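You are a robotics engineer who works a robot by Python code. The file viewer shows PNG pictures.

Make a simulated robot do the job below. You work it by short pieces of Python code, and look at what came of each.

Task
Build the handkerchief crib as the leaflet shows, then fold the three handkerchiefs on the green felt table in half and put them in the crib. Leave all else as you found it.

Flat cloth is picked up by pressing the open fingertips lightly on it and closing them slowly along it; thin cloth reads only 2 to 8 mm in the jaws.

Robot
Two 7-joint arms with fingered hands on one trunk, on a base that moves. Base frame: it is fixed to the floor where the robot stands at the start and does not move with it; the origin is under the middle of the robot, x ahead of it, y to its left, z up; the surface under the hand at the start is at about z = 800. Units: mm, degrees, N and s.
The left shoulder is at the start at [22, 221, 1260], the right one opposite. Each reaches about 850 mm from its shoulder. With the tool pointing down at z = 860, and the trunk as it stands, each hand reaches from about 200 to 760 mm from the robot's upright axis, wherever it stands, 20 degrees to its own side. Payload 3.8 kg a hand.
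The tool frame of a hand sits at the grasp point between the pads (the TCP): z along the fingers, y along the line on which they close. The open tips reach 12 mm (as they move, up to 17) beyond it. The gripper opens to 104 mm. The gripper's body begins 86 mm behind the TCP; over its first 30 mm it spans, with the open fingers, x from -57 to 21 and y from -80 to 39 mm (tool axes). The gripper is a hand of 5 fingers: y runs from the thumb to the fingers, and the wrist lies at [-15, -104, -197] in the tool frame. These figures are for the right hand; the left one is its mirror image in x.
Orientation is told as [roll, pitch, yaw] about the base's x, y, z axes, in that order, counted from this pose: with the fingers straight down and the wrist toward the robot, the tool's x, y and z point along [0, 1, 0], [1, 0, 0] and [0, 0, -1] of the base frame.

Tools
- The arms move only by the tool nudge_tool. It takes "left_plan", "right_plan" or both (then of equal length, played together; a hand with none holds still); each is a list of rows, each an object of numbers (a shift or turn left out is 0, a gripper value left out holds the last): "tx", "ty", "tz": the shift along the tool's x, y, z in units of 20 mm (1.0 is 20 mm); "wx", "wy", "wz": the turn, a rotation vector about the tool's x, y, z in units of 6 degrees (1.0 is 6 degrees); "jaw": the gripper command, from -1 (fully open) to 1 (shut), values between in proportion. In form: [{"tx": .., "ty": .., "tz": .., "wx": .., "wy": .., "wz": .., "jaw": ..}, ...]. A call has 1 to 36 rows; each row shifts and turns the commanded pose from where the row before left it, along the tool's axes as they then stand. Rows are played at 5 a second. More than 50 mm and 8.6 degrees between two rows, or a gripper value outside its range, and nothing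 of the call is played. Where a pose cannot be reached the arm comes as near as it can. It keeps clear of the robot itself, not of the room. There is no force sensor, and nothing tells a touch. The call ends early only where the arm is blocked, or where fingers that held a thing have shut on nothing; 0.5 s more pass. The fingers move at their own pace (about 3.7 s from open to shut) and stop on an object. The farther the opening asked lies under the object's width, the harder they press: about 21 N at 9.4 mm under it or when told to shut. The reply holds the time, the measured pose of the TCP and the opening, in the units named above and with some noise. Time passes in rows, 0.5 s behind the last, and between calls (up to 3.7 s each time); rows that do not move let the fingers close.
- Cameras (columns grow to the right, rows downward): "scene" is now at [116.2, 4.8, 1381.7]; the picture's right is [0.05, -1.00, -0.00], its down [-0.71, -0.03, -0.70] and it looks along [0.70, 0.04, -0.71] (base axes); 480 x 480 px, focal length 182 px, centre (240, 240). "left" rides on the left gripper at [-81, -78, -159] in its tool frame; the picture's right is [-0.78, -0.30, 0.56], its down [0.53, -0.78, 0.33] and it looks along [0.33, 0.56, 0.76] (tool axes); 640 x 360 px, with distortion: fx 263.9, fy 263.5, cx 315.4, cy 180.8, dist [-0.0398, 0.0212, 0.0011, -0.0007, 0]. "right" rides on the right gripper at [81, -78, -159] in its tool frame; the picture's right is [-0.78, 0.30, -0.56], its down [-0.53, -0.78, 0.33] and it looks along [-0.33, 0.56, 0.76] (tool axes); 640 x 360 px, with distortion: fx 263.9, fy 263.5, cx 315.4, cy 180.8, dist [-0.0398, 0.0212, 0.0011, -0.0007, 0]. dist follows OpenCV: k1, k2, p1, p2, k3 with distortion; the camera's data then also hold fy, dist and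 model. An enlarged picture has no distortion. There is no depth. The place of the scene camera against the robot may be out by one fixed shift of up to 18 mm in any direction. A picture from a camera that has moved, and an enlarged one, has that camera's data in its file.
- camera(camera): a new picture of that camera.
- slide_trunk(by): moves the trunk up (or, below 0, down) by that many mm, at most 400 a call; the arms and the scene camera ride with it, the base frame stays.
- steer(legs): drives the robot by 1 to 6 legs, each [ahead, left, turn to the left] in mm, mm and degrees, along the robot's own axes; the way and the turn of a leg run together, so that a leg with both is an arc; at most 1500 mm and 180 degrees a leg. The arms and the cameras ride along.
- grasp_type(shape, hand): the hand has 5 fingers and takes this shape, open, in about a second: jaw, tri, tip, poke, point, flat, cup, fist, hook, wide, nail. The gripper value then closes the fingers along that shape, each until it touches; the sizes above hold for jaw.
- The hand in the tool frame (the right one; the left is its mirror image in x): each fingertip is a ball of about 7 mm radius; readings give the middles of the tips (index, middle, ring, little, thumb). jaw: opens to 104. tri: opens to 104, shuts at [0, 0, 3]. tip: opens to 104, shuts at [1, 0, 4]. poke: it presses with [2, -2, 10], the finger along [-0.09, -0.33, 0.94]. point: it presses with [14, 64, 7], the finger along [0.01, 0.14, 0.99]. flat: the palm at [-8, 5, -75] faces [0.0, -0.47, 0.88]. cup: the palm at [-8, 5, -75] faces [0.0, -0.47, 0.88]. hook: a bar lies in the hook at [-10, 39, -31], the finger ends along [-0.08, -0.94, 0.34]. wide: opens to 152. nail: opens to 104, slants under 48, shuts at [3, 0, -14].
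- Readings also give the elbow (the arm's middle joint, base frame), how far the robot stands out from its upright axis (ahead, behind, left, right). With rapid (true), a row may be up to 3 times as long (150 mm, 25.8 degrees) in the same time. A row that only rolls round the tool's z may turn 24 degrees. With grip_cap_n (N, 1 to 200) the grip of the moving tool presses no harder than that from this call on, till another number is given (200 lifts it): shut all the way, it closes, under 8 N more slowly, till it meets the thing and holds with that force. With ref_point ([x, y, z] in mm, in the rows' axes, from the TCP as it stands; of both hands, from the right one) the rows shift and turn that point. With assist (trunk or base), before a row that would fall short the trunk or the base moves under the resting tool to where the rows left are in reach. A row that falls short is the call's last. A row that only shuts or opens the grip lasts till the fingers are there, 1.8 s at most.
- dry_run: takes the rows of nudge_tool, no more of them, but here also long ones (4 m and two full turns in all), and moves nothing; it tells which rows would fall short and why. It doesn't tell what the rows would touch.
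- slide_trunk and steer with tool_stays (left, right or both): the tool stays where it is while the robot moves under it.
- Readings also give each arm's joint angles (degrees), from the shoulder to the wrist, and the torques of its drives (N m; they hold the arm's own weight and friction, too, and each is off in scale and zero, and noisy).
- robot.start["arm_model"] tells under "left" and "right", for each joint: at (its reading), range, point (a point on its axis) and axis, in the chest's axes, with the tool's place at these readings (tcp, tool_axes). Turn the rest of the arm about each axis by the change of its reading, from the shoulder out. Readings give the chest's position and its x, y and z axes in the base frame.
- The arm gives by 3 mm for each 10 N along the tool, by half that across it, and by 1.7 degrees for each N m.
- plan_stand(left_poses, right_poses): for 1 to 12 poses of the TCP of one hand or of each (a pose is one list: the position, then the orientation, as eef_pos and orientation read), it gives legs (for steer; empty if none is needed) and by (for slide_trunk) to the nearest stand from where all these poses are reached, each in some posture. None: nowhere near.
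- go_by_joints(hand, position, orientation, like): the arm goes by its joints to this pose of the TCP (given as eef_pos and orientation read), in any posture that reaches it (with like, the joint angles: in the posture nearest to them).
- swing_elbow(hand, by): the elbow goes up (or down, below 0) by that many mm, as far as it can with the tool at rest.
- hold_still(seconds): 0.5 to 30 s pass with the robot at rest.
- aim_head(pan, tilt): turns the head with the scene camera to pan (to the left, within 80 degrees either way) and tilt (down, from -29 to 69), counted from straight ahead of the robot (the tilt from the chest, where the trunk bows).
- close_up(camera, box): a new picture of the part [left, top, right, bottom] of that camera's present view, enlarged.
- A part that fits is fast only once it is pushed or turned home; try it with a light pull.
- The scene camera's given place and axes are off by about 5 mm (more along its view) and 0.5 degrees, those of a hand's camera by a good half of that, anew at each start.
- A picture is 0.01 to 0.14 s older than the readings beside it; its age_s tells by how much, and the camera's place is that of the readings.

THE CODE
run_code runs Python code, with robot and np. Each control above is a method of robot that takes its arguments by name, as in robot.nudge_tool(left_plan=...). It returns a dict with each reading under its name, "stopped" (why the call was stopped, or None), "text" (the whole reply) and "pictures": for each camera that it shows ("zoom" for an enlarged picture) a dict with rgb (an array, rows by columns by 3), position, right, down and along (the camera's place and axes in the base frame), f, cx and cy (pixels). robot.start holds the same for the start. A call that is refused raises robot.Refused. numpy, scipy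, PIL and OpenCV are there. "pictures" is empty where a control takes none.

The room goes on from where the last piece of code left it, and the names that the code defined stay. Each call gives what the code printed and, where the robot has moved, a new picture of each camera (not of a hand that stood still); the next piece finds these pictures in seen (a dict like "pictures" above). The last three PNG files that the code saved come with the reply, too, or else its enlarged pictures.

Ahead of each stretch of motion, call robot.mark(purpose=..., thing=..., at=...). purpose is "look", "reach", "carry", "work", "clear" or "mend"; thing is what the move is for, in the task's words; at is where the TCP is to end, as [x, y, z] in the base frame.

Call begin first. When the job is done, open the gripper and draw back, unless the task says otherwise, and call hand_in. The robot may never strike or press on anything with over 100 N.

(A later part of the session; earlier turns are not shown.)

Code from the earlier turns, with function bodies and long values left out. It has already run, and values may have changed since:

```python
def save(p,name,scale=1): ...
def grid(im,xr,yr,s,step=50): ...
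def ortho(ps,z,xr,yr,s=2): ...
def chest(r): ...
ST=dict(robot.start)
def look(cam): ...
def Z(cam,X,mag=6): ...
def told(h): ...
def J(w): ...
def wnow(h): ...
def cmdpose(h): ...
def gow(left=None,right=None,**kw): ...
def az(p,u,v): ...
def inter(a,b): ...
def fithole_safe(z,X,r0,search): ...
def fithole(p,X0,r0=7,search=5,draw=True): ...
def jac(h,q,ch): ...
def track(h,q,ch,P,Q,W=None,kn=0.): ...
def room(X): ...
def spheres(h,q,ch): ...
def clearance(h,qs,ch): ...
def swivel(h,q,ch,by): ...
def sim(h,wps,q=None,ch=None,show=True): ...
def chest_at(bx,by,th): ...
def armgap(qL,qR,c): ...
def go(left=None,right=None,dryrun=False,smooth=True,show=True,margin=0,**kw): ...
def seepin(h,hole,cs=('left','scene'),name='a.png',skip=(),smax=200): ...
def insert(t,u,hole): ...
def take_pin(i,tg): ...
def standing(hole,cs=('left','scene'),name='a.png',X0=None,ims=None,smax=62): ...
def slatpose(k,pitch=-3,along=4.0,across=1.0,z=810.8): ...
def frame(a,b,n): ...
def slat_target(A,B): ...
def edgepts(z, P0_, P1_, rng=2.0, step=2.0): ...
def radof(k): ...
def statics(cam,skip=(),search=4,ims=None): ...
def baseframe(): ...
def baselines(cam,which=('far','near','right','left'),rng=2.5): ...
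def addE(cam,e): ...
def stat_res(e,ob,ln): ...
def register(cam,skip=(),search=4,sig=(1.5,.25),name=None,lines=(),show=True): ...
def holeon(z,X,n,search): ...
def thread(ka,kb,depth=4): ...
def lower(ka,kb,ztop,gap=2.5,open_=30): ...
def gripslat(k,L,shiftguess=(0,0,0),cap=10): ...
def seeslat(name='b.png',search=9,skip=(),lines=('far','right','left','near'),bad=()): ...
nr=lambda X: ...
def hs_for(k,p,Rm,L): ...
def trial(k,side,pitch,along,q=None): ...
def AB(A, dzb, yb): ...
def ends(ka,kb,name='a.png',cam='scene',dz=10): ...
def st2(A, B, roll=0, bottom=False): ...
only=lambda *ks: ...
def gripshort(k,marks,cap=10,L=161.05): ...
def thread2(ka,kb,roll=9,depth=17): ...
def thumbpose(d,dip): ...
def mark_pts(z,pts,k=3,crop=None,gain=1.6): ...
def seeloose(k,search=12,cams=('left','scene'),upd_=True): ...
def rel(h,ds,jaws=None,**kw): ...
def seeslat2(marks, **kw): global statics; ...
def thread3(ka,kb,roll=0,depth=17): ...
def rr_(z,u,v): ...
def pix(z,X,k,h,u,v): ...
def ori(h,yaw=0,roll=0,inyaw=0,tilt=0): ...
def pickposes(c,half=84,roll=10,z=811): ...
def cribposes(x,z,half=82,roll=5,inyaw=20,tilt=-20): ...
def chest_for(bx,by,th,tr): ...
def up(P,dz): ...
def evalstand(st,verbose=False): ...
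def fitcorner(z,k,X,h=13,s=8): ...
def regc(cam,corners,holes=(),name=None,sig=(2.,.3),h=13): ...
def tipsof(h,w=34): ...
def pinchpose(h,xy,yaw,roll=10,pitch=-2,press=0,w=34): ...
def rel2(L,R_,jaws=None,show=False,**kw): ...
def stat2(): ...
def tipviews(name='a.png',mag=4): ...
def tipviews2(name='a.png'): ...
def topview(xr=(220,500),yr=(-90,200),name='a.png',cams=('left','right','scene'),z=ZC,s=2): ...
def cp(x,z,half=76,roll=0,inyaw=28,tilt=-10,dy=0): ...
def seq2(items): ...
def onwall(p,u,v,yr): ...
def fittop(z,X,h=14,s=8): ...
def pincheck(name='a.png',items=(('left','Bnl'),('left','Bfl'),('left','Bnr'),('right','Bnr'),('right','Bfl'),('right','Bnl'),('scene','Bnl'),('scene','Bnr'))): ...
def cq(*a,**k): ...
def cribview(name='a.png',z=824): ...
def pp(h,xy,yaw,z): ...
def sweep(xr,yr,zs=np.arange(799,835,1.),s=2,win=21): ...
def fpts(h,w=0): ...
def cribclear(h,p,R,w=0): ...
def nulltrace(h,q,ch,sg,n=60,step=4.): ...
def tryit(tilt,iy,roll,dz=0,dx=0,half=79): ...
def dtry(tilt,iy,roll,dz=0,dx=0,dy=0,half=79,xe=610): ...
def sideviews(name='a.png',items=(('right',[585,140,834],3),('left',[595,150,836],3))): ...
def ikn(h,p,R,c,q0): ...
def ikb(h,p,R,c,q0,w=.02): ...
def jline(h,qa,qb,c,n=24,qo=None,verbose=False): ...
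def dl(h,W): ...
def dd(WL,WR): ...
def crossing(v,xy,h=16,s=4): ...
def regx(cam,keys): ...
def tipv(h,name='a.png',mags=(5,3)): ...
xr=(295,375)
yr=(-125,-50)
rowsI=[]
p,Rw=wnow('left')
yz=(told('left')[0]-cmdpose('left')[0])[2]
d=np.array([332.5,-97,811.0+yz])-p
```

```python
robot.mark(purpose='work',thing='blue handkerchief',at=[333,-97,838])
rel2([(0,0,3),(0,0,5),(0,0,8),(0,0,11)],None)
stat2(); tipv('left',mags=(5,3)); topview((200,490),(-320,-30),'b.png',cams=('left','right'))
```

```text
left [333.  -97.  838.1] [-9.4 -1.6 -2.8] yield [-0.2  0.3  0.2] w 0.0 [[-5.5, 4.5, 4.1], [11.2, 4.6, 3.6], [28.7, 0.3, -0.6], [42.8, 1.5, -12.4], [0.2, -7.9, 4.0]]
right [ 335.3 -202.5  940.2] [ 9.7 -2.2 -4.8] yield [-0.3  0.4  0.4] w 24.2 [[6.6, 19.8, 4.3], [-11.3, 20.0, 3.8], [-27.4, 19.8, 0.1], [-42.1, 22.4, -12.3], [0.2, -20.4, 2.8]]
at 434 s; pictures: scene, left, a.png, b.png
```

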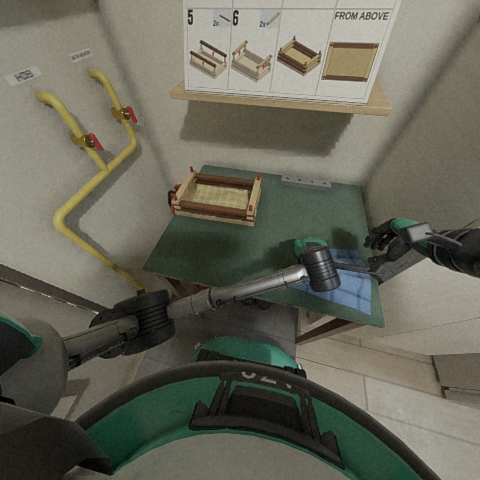

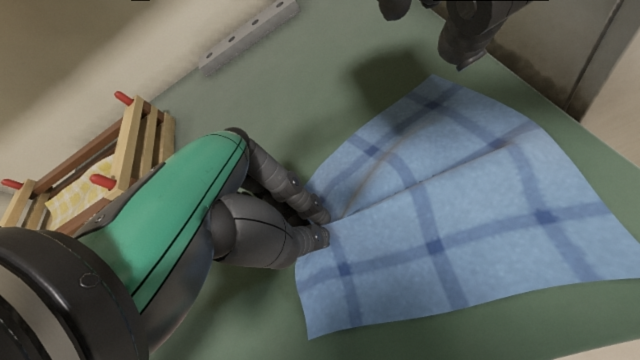

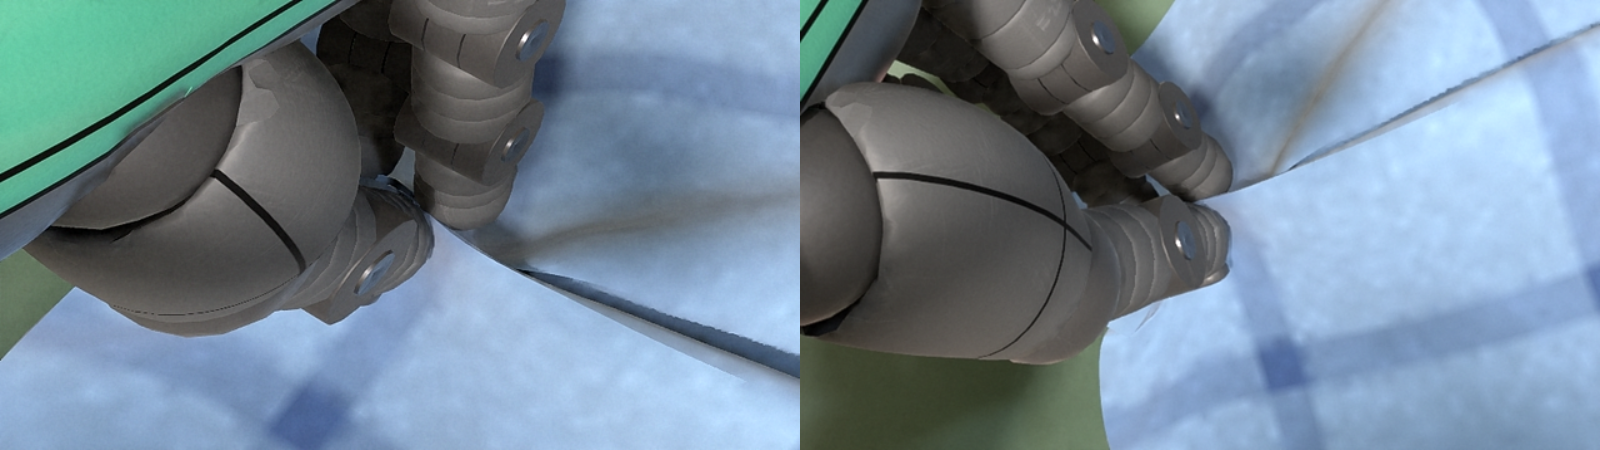

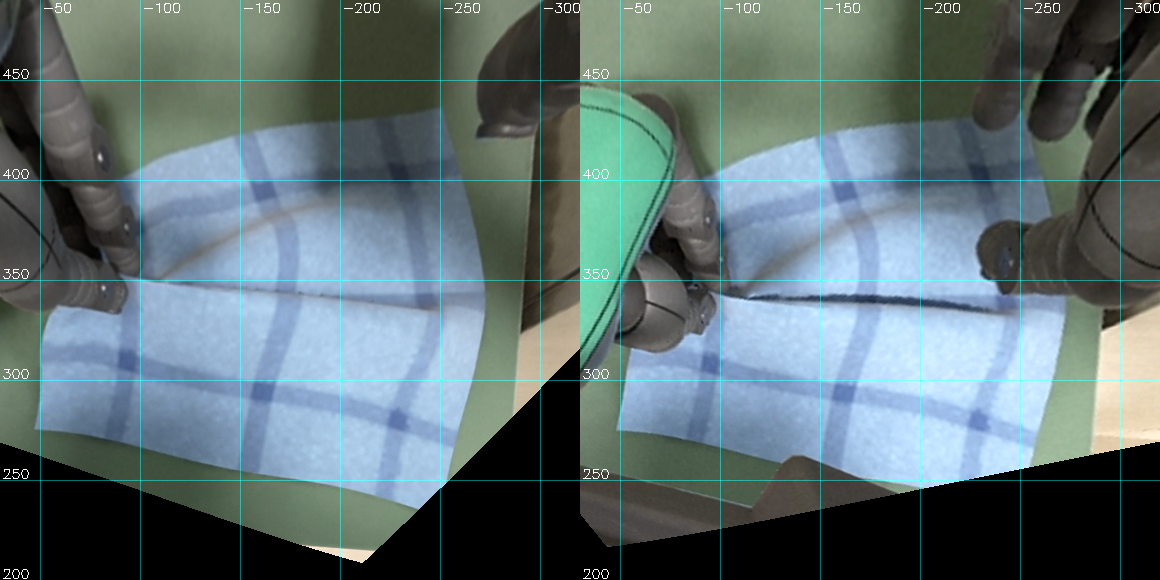

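```python
robot.mark(purpose='work',thing='blue handkerchief',at=[336,-35,848])
WL=[(np.array([334,-75,845.]),ori('left',-3,12,0,-1.6),2),(np.array([336,-35,849.]),ori('left',-3,15,0,-1.6),3)]
WR=[(np.array([334,-200,915.]),None,2),(np.array([333,-188,862.]),ori('right',-4,10,0,-2.4),4)]
c=chest(ST)
qL=ikn('left',*WL[-1][:2],c,ST['left_joint angles']); qR=ikn('right',np.array([333,-186,815.]),WR[-1][1],c,ST['right_joint angles']); print(armgap(qL,qR,c))
gow(left=WL,right=WR)
stat2(); topview((200,490),(-270,20),'b.png')
```

```text
(26, 'cam', 'cam')
left rows 6 {}
right rows 7 {'cupboard': (31, 'hand', 0)}
arm gap (12, 'cam', 'cam')
t 435.9 stopped None
left [333.1, -39.4, 852.0] [-15.3, -1.8, -3.3] w 0.0 q [23.7, 15.5, -58.6, 115.1, -2.0, -79.7, 65.6] elb [89.0, 319.0, 946.1]
right [334.1, -188.3, 859.1] [9.6, -2.3, -3.8] w 24.2 q [-12.0, 63.4, -11.8, 134.0, 25.2, -56.6, 58.2] elb [-36.1, -434.9, 1073.9]
left [335.8 -35.5 849.2] [-15.   -1.6  -3.1] yield [-0.4  0.3  0.4] w 0.0 [[-5.5, 4.5, 4.1], [11.2, 4.6, 3.6], [28.7, 0.3, -0.6], [42.8, 1.5, -12.4], [0.2, -7.9, 4.0]]
right [ 332.5 -188.2  861.2] [ 9.8 -2.6 -3.8] yield [-0.6  0.  -0.5] w 24.2 [[6.6, 19.8, 4.3], [-11.3, 20.0, 3.8], [-27.4, 19.8, 0.1], [-42.1, 22.4, -12.3], [0.2, -20.4, 2.8]]
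at 436 s; pictures: scene, right, left, b.png
```

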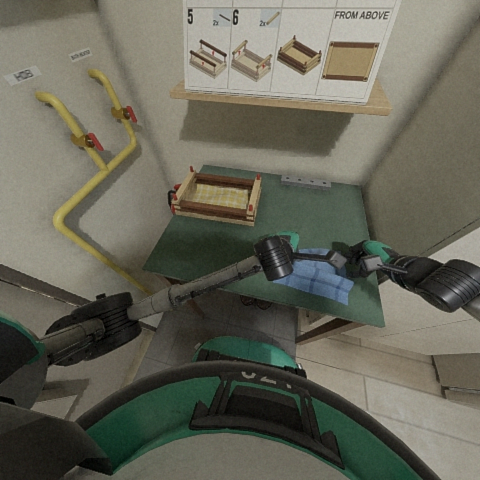

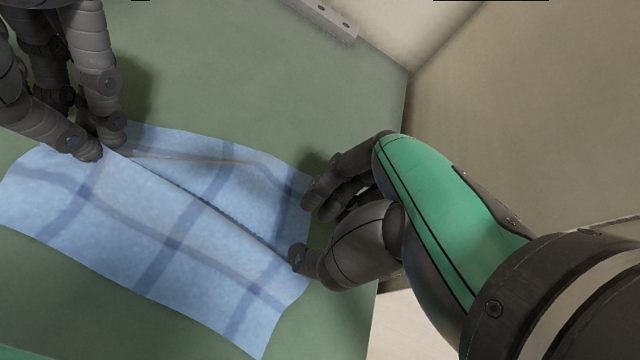

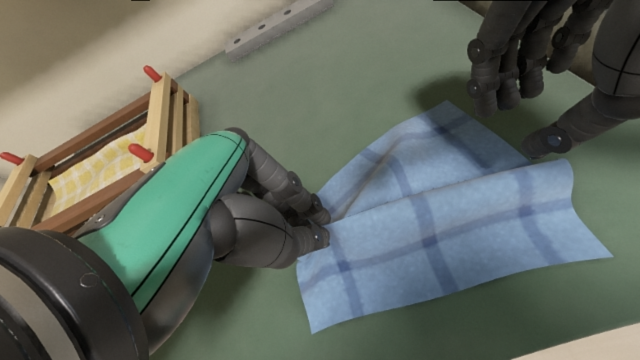

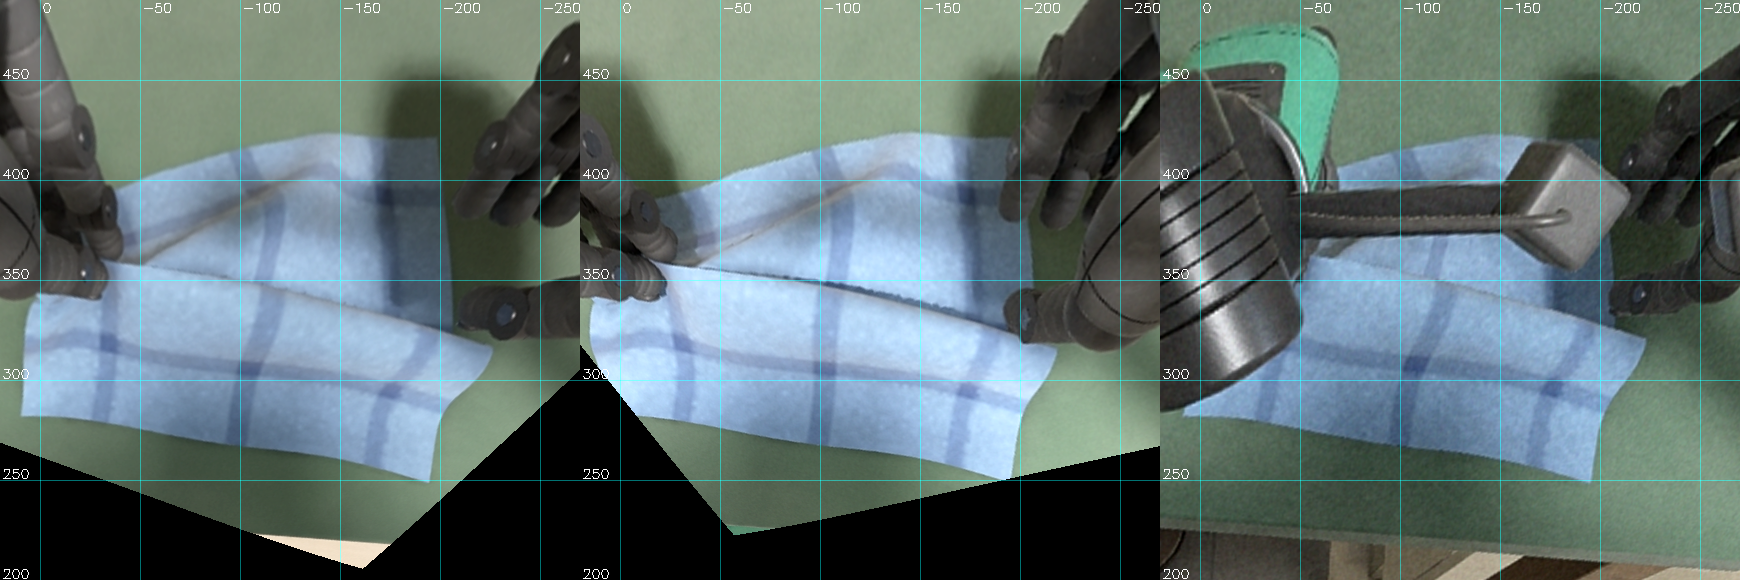

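```python
robot.mark(purpose='work',thing='blue handkerchief',at=[317,-181,816])
yz=(told('right')[0]-cmdpose('right')[0])[2]
RR=ori('right',-6,8,0,-2.2); RL=ori('left',-3,19,0,-1.6)
WL=[(np.array([338,-33,846.]),RL,3),(np.array([342,-32,832.]),RL,4)]
WR=[(np.array([317,-182,845.]),RR,3,J(45)),(np.array([317,-182,826.]),RR,2),(np.array([317,-182,818.]),RR,1),(np.array([317,-182,814.2+yz]),RR,1)]
gow(left=WL,right=WR,smooth=False)
stat2(); tipv('right',mags=(3,3)); topview((200,490),(-270,20),'b.png',cams=('left','right'))
```

```text
left rows 7 {'table': (50, 'hand', 6)}
right rows 7 {'cupboard': (48, 'hand', 0), 'table': (37, 'hand', 6)}
arm gap (12, 'cam', 'cam')
t 437.7 stopped None
left [339.0, -35.0, 835.0] [-19.4, -1.6, -3.2] w 0.0 q [21.3, 18.0, -56.6, 113.7, -0.1, -72.1, 66.5] elb [77.9, 331.8, 945.0]
right [319.3, -181.5, 815.1] [8.0, -1.7, -5.9] w 44.5 q [-13.4, 57.3, -17.5, 131.2, 14.4, -56.9, 60.0] elb [-49.0, -416.9, 1047.1]
left [341.7 -30.9 832.3] [-19.1  -1.4  -3. ] yield [-1.   1.   0.7] w 0.0 [[-5.5, 4.5, 4.1], [11.2, 4.6, 3.6], [28.7, 0.3, -0.6], [42.8, 1.5, -12.4], [0.2, -7.9, 4.0]]
right [ 317.7 -181.3  817.1] [ 8.2 -2.1 -6. ] yield [-0.   0.8  2.7] w 44.5 [[6.0, 28.7, 3.8], [-10.6, 29.1, 4.4], [-27.0, 29.9, 0.2], [-42.4, 31.4, -12.3], [-1.5, -31.0, 3.7]]
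at 438 s; pictures: scene, right, left, a.png, b.png
```

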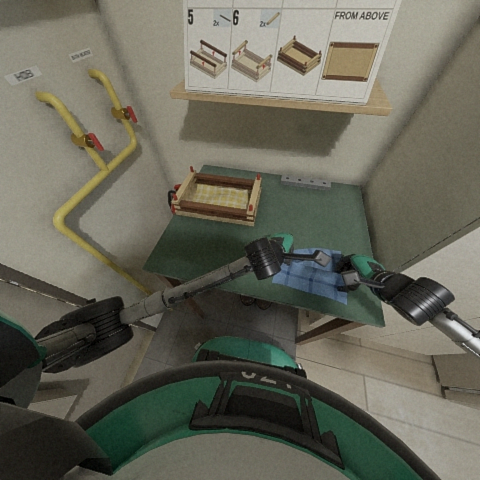

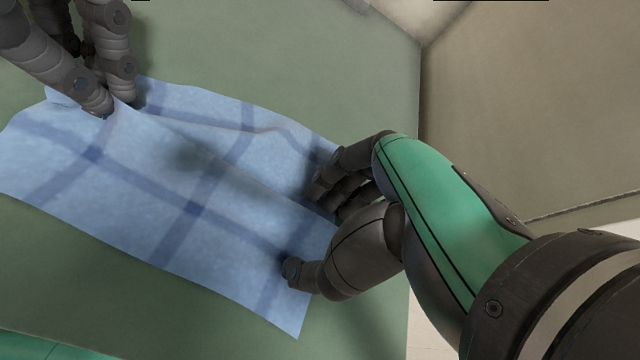

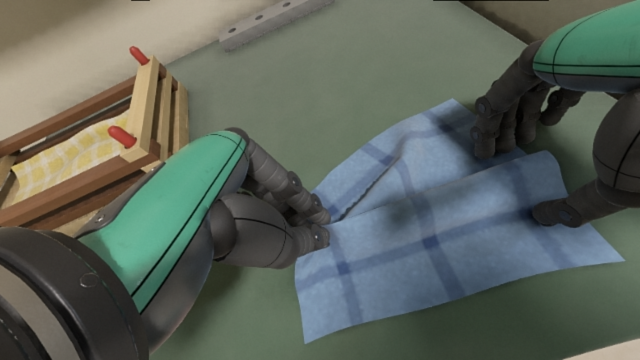

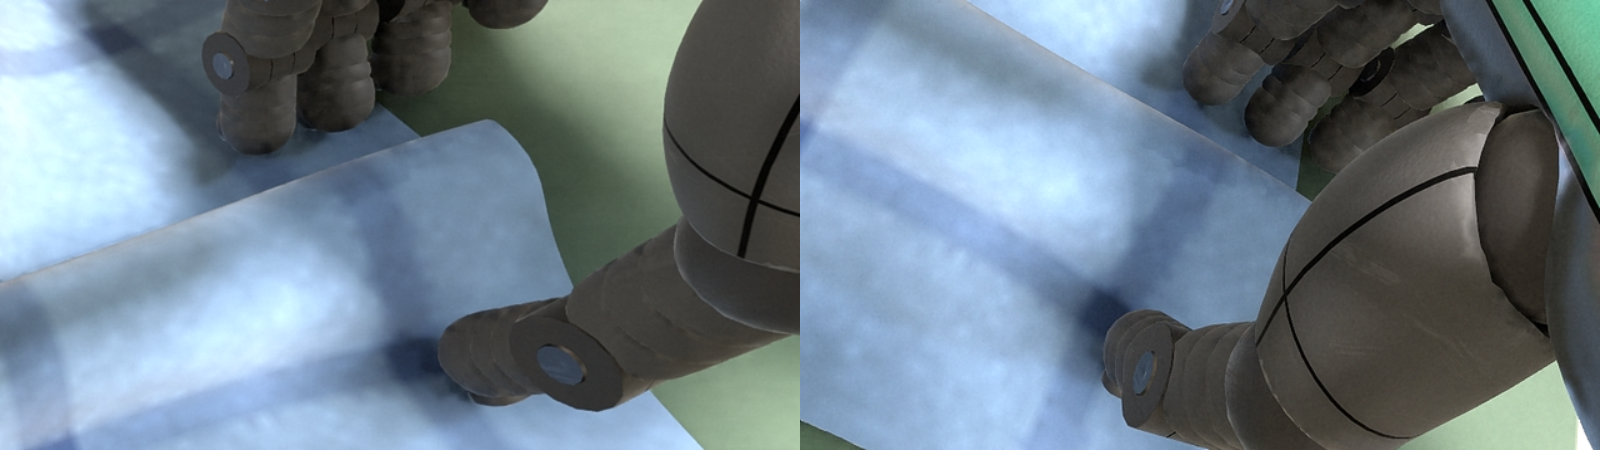

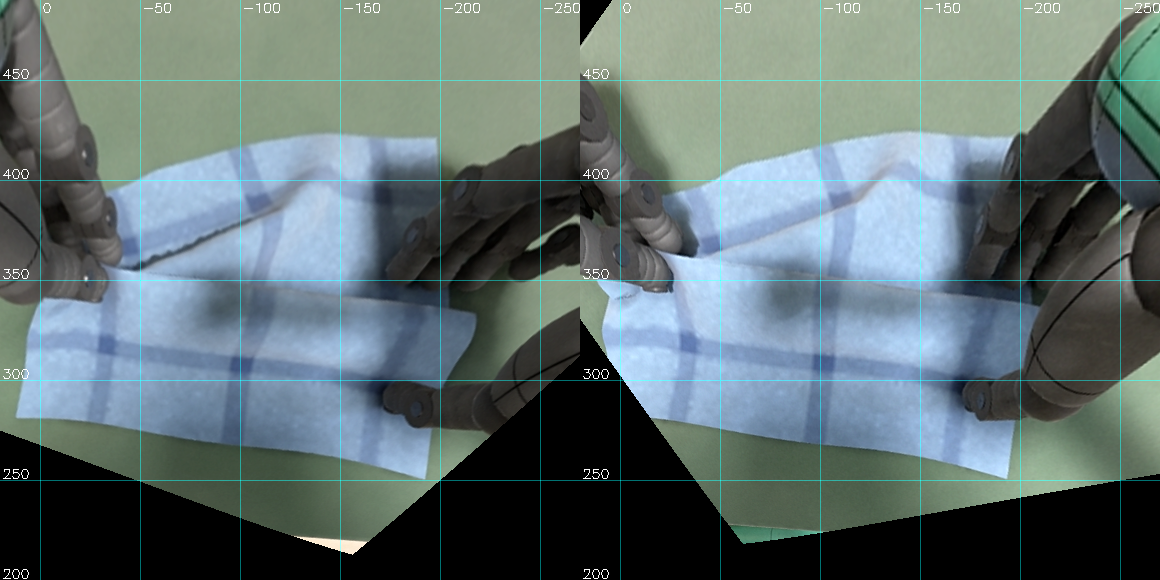

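```python
v=np.array([.995,-.1,0])
rel2(None,[v*2.6+[0,0,.4]]+[v*2.6]*6+[(0,0,0)],jaws=[J(44.5+5.2*(i+1)) for i in range(7)]+[None],grip_cap_n=20)
stat2(); tipv('right',mags=(3,2.5)); topview((200,490),(-270,20),'b.png',cams=('left','right'))
```

```text
left [341.8 -31.1 832.1] [-19.1  -1.5  -3. ] yield [-0.9  0.8  0.5] w 0.0 [[-5.5, 4.5, 4.1], [11.2, 4.6, 3.6], [28.7, 0.3, -0.6], [42.8, 1.5, -12.4], [0.2, -7.9, 4.0]]
right [ 334.8 -182.8  816.7] [ 8.3 -1.9 -5.9] yield [0.4 1.  2.4] w 77.2 [[5.2, 43.1, 4.0], [-9.2, 48.1, 4.2], [-27.8, 42.9, -0.4], [-43.1, 45.0, -12.7], [1.5, -48.1, 2.9]]
at 440 s; pictures: scene, right, a.png, b.png
```

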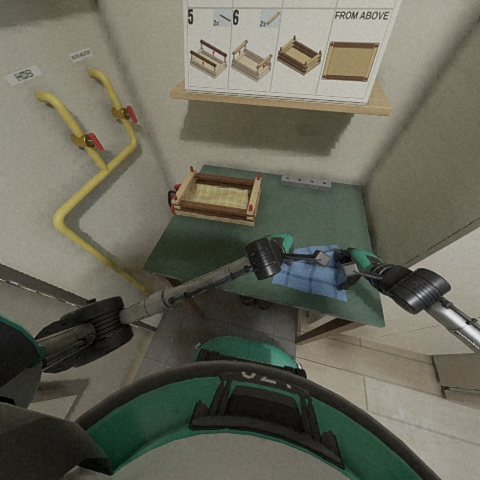

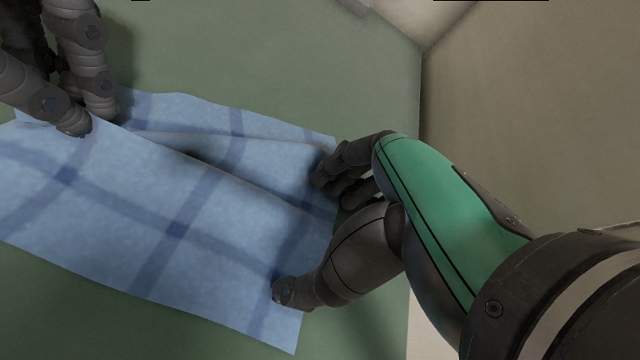

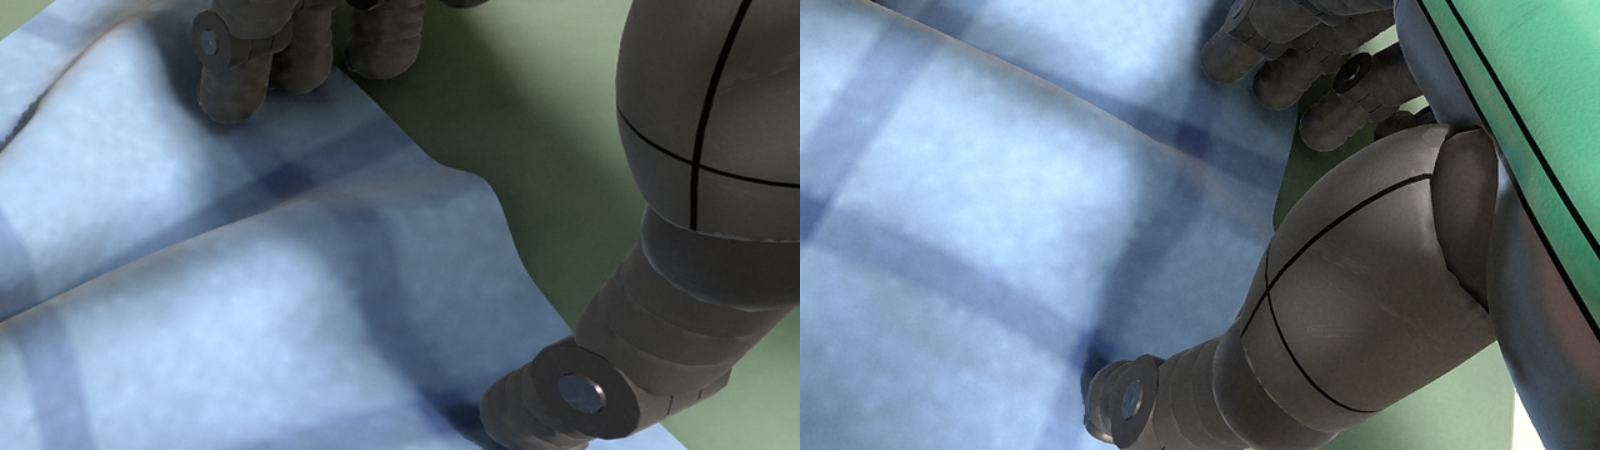

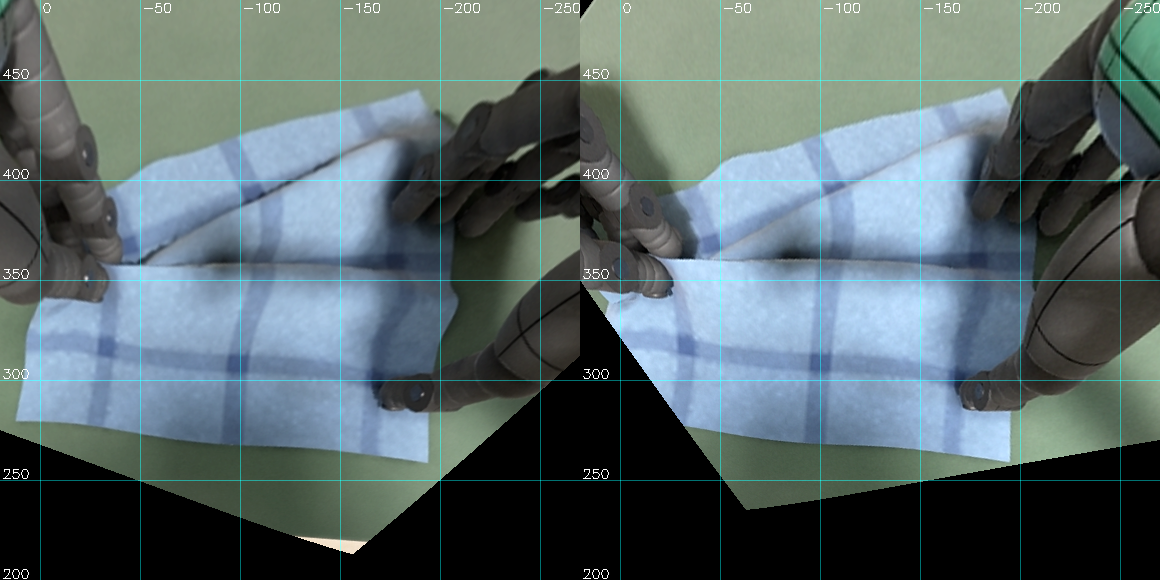

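```python
robot.mark(purpose='reach',thing='blue handkerchief',at=[359,-182,816])
RR=ori('right',-2,9,0,-2.3); RL=ori('left',-1,18,0,-1.6); pR,_=wnow('right'); yz=(told('right')[0]-cmdpose('right')[0])[2]
WL=[(np.array([346,-32,836.]),RL,4),(np.array([350,-33,842.]),RL,6)]
WR=[(pR+[0,0,9],None,1),(pR+[2,0,12],None,1,J(45)),(np.array([359,-182,827+yz]),RR,5),(np.array([359,-182,820+yz]),RR,1),(np.array([359,-182,816.6+yz]),RR,1),(np.array([359,-182,814.8+yz]),RR,1)]
gow(left=WL,right=WR,smooth=False)
stat2(); tipv('right',mags=(3,3)); topview((200,490),(-270,20),'b.png',cams=('left','right'))
```

```text
left rows 10 {'table': (52, 'hand', 0)}
right rows 10 {'cupboard': (51, 'hand', 9), 'table': (39, 'hand', 9)}
arm gap (16, 'cam', 'cam')
t 442.6 stopped None
left [347.3, -37.7, 844.9] [-18.1, -1.8, -1.2] w 0.0 q [22.6, 15.6, -56.4, 113.0, -1.7, -75.6, 66.9] elb [85.2, 319.9, 944.8]
right [360.9, -182.7, 815.4] [8.9, -1.9, -2.1] w 45.2 q [-3.2, 55.3, -21.0, 123.6, 22.9, -54.3, 51.1] elb [-20.9, -410.1, 1036.0]
left [350.1 -33.6 841.9] [-17.8  -1.7  -1. ] yield [-0.7  0.7  0.5] w 0.0 [[-5.5, 4.5, 4.1], [11.2, 4.6, 3.6], [28.7, 0.3, -0.6], [42.8, 1.5, -12.4], [1.5, -8.0, 3.1]]
right [ 359.5 -182.7  817.4] [ 9.1 -2.3 -2.2] yield [-0.3  0.8  2.5] w 45.2 [[6.2, 29.0, 3.2], [-10.8, 29.0, 4.1], [-27.1, 30.0, 1.1], [-42.8, 31.7, -11.9], [0.4, -30.5, 2.8]]
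at 443 s; pictures: scene, right, left, a.png, b.png
```

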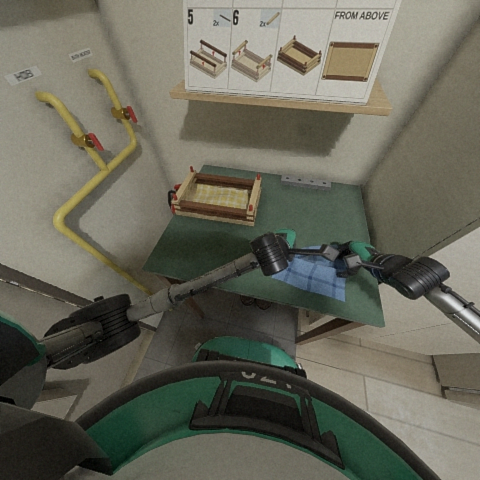

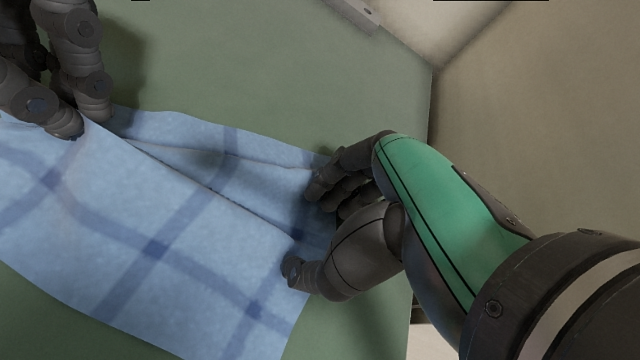

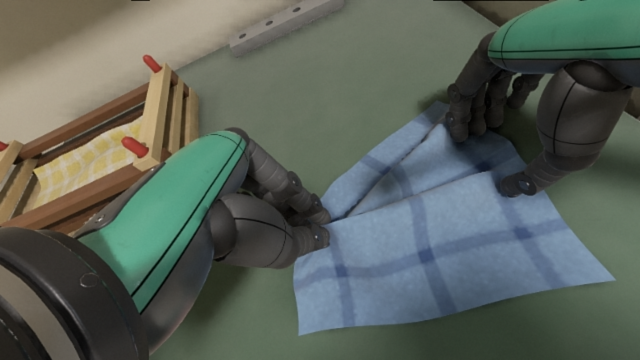

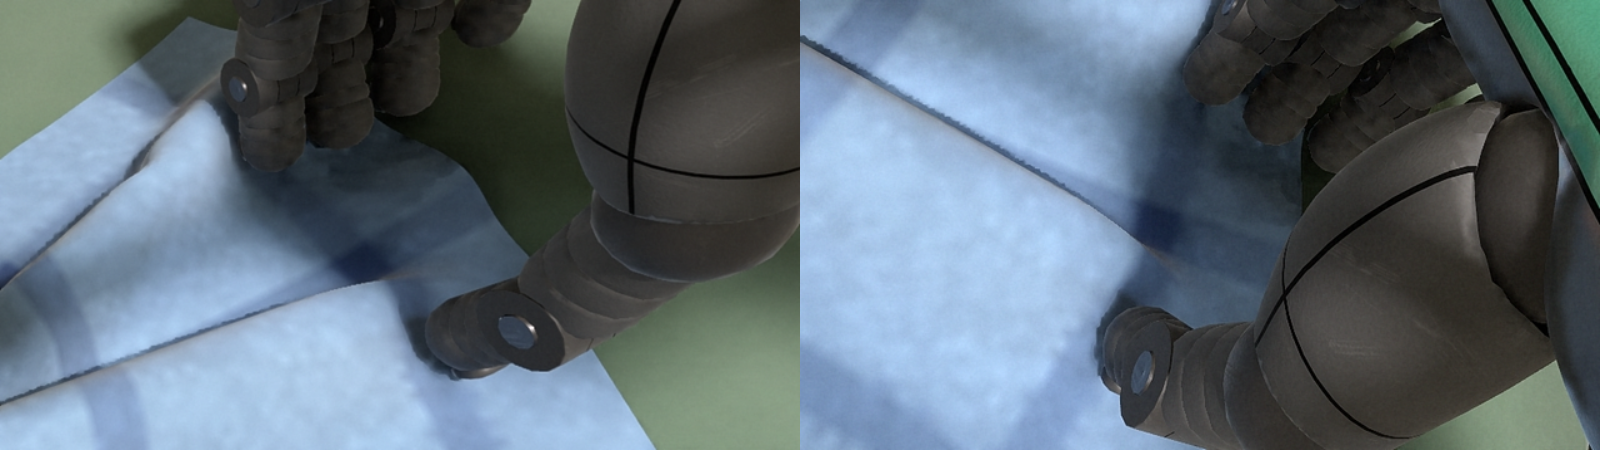

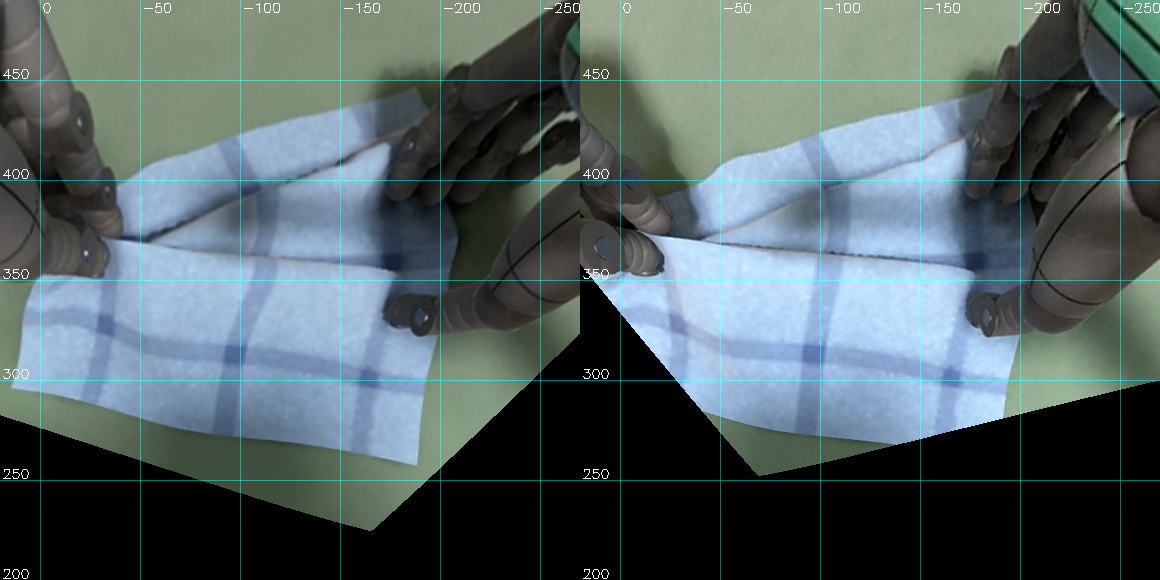

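```python
rel2(None,[(0,0,.2),(0,0,.2),(0,0,.2),(0,0,.2),(0,0,.1),(0,0,0),(0,0,0)],jaws=[J(15)]+[None]*6,grip_cap_n=12)
stat2(); tipv('right',mags=(5,4)); topview((200,490),(-270,20),'b.png',cams=('left','right'))
```

```text
left [350.4 -33.6 841.6] [-17.8  -1.6  -1. ] yield [-0.4  0.7  0.2] w 0.0 [[-5.5, 4.5, 4.1], [11.2, 4.6, 3.6], [28.7, 0.3, -0.6], [42.8, 1.5, -12.4], [1.5, -8.0, 3.1]]
right [ 359.5 -182.6  817.2] [ 9.  -2.4 -2.2] yield [-0.   0.2  0.9] w 11.3 [[5.5, 9.5, 4.6], [-11.6, 11.8, 3.3], [-27.8, 6.4, 1.0], [-42.3, 7.6, -12.5], [0.1, -13.8, 2.5]]
at 445 s; pictures: scene, right, a.png, b.png
```

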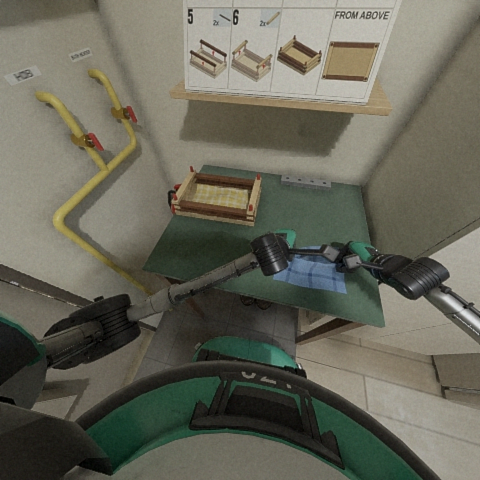

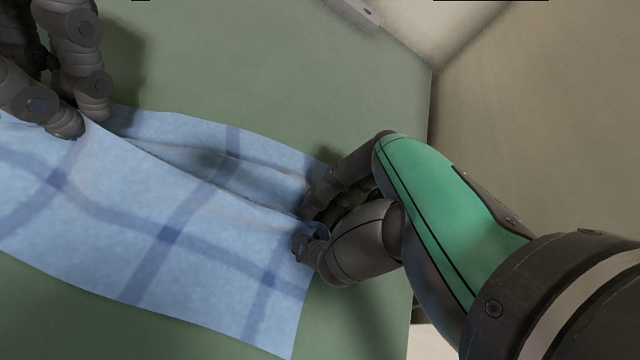

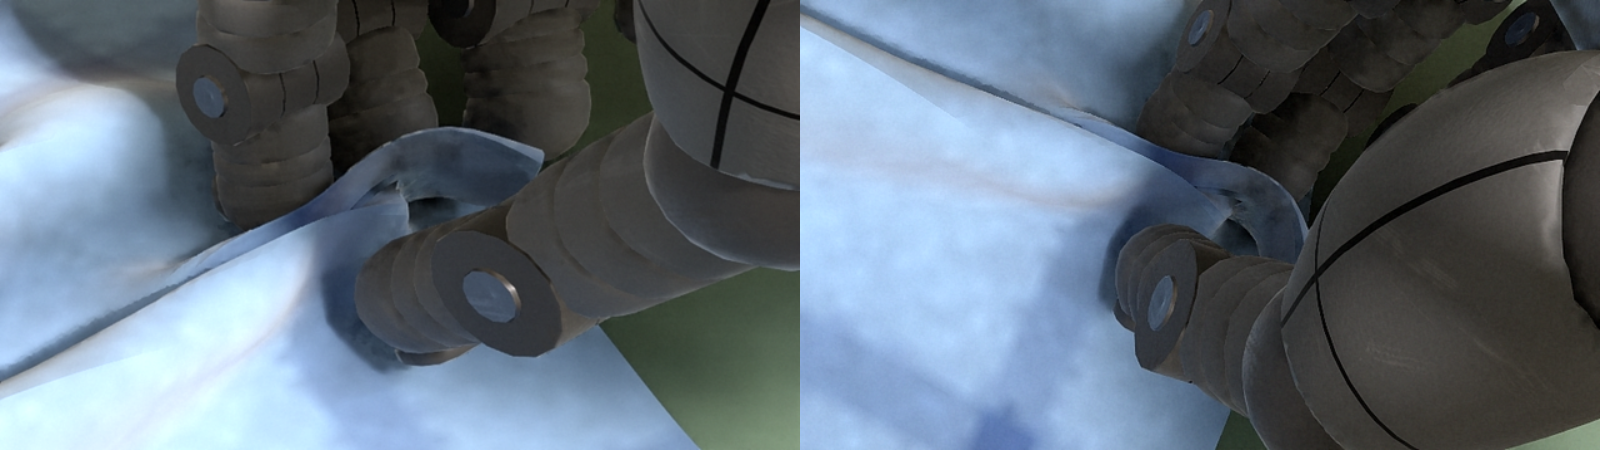

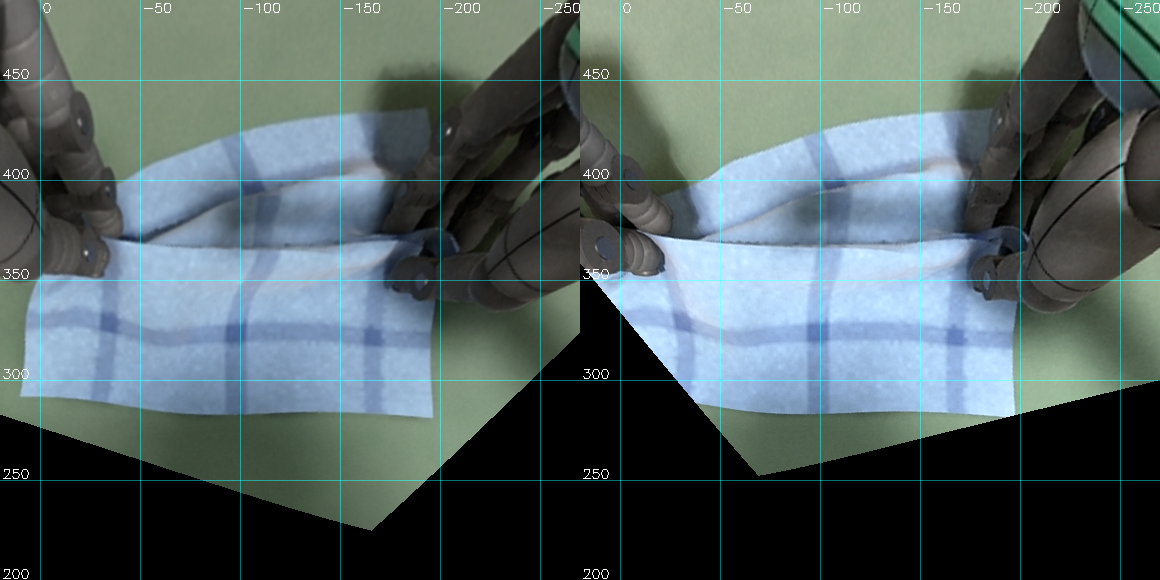

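```python
rel2(None,[(0,0,-.4),(0,0,0),(0,0,0),(0,0,0)],jaws=[None,1,None,None],grip_cap_n=10)
stat2(); tipv('right',mags=(5,4))
```

```text
left [350.4 -33.6 841.6] [-17.8  -1.6  -1. ] yield [-0.4  0.7  0.2] w 0.0 [[-5.5, 4.5, 4.1], [11.2, 4.6, 3.6], [28.7, 0.3, -0.6], [42.8, 1.5, -12.4], [1.5, -8.0, 3.1]]
right [ 359.7 -182.7  816.7] [ 9.  -2.4 -2.2] yield [0.3 0.3 1.1] w 6.2 [[5.1, 7.0, 2.8], [-10.5, 7.6, 3.2], [-26.9, 4.1, 0.2], [-43.3, 5.9, -11.7], [-0.5, -6.2, 1.0]]
at 447 s; pictures: scene, right, a.png
```

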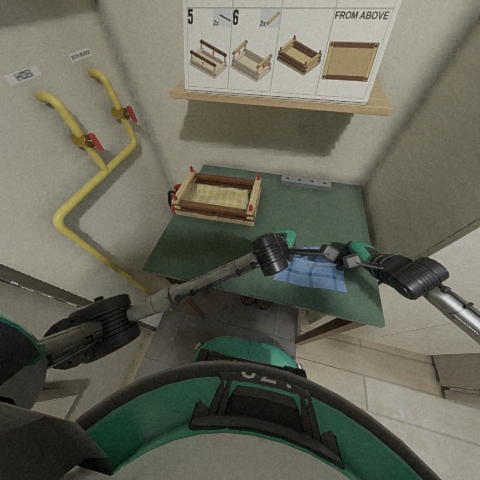

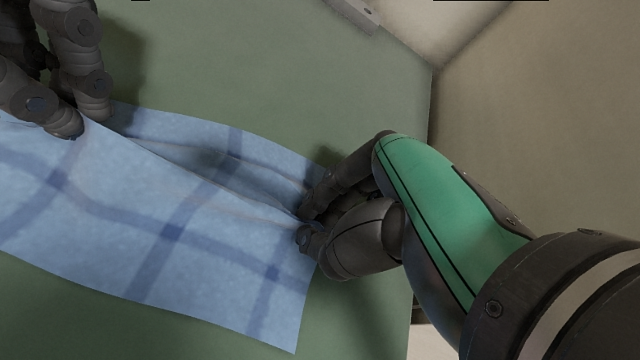

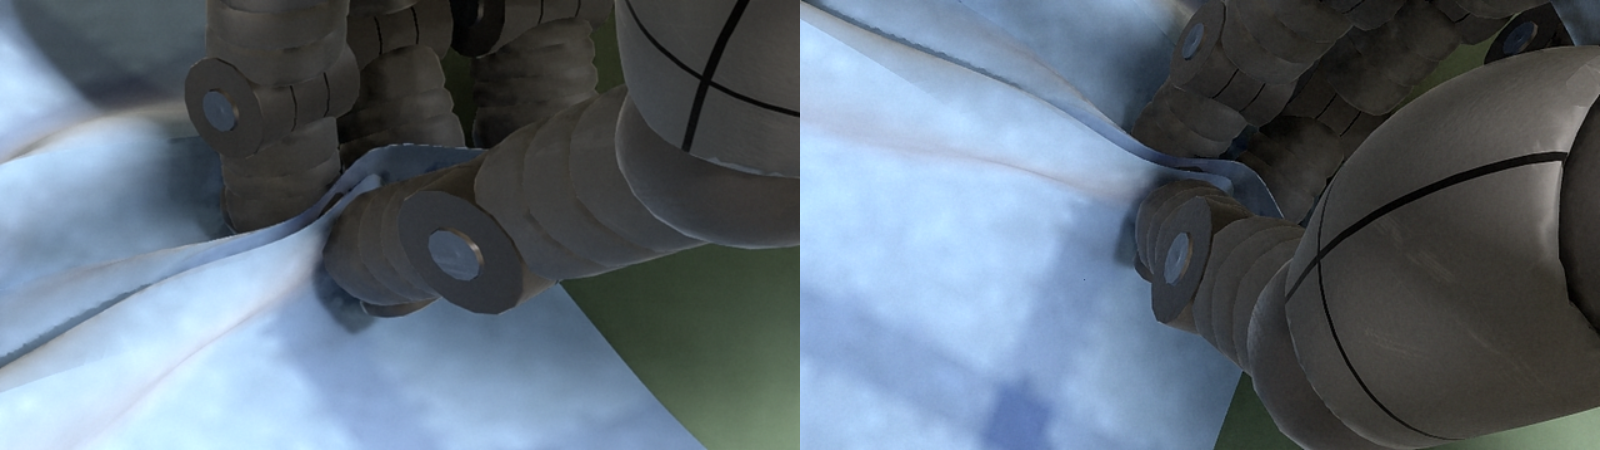

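```python
robot.mark(purpose='work',thing='blue handkerchief',at=[358,-183,852])
pL,_=wnow('left'); pR,_=wnow('right')
WL=[(pL+[1,0,2],ori('left',0,17,0,-1.6),2),(pL+[3,0,10],ori('left',0,15,0,-1.6),3)]
WR=[(pR+[0,0,8],ori('right',-1,10,0,-2.3),2),(np.array([358,-183.5,853.]),ori('right',0,14,0,-2.3),3)]
gow(left=WL,right=WR)
stat2(); tipviews(); topview((200,490),(-270,20),'b.png')
```

```text
left rows 6 {}
right rows 6 {'cupboard': (40, 'hand', 5), 'table': (41, 'hand', 0)}
arm gap (23, 'cam', 'cam')
t 448.3 stopped None
left [350.7, -37.6, 854.5] [-15.7, -1.8, -0.3] w 0.0 q [24.1, 13.7, -56.8, 112.6, -2.7, -79.9, 66.3] elb [92.1, 310.0, 946.9]
right [359.2, -183.6, 850.2] [13.9, -2.0, 0.0] w 4.3 q [-5.0, 62.8, -16.3, 126.5, 34.1, -49.4, 50.8] elb [-20.0, -432.0, 1071.0]
left [353.5 -33.7 851.6] [-15.3  -1.7  -0.1] yield [-0.2  0.6  0.3] w 0.0 [[-5.5, 4.5, 4.1], [11.2, 4.6, 3.6], [28.7, 0.3, -0.6], [42.8, 1.5, -12.4], [1.5, -8.0, 3.1]]
right [ 358.  -183.9  852.5] [14.1 -2.3 -0. ] yield [-0.1  0.4  0.8] w 4.3 [[5.9, 7.2, 3.9], [-10.4, 7.6, 4.2], [-26.9, 2.1, 0.6], [-42.6, 4.3, -12.5], [0.3, -7.4, 2.4]]
at 448 s; pictures: scene, right, left, a.png, b.png
```

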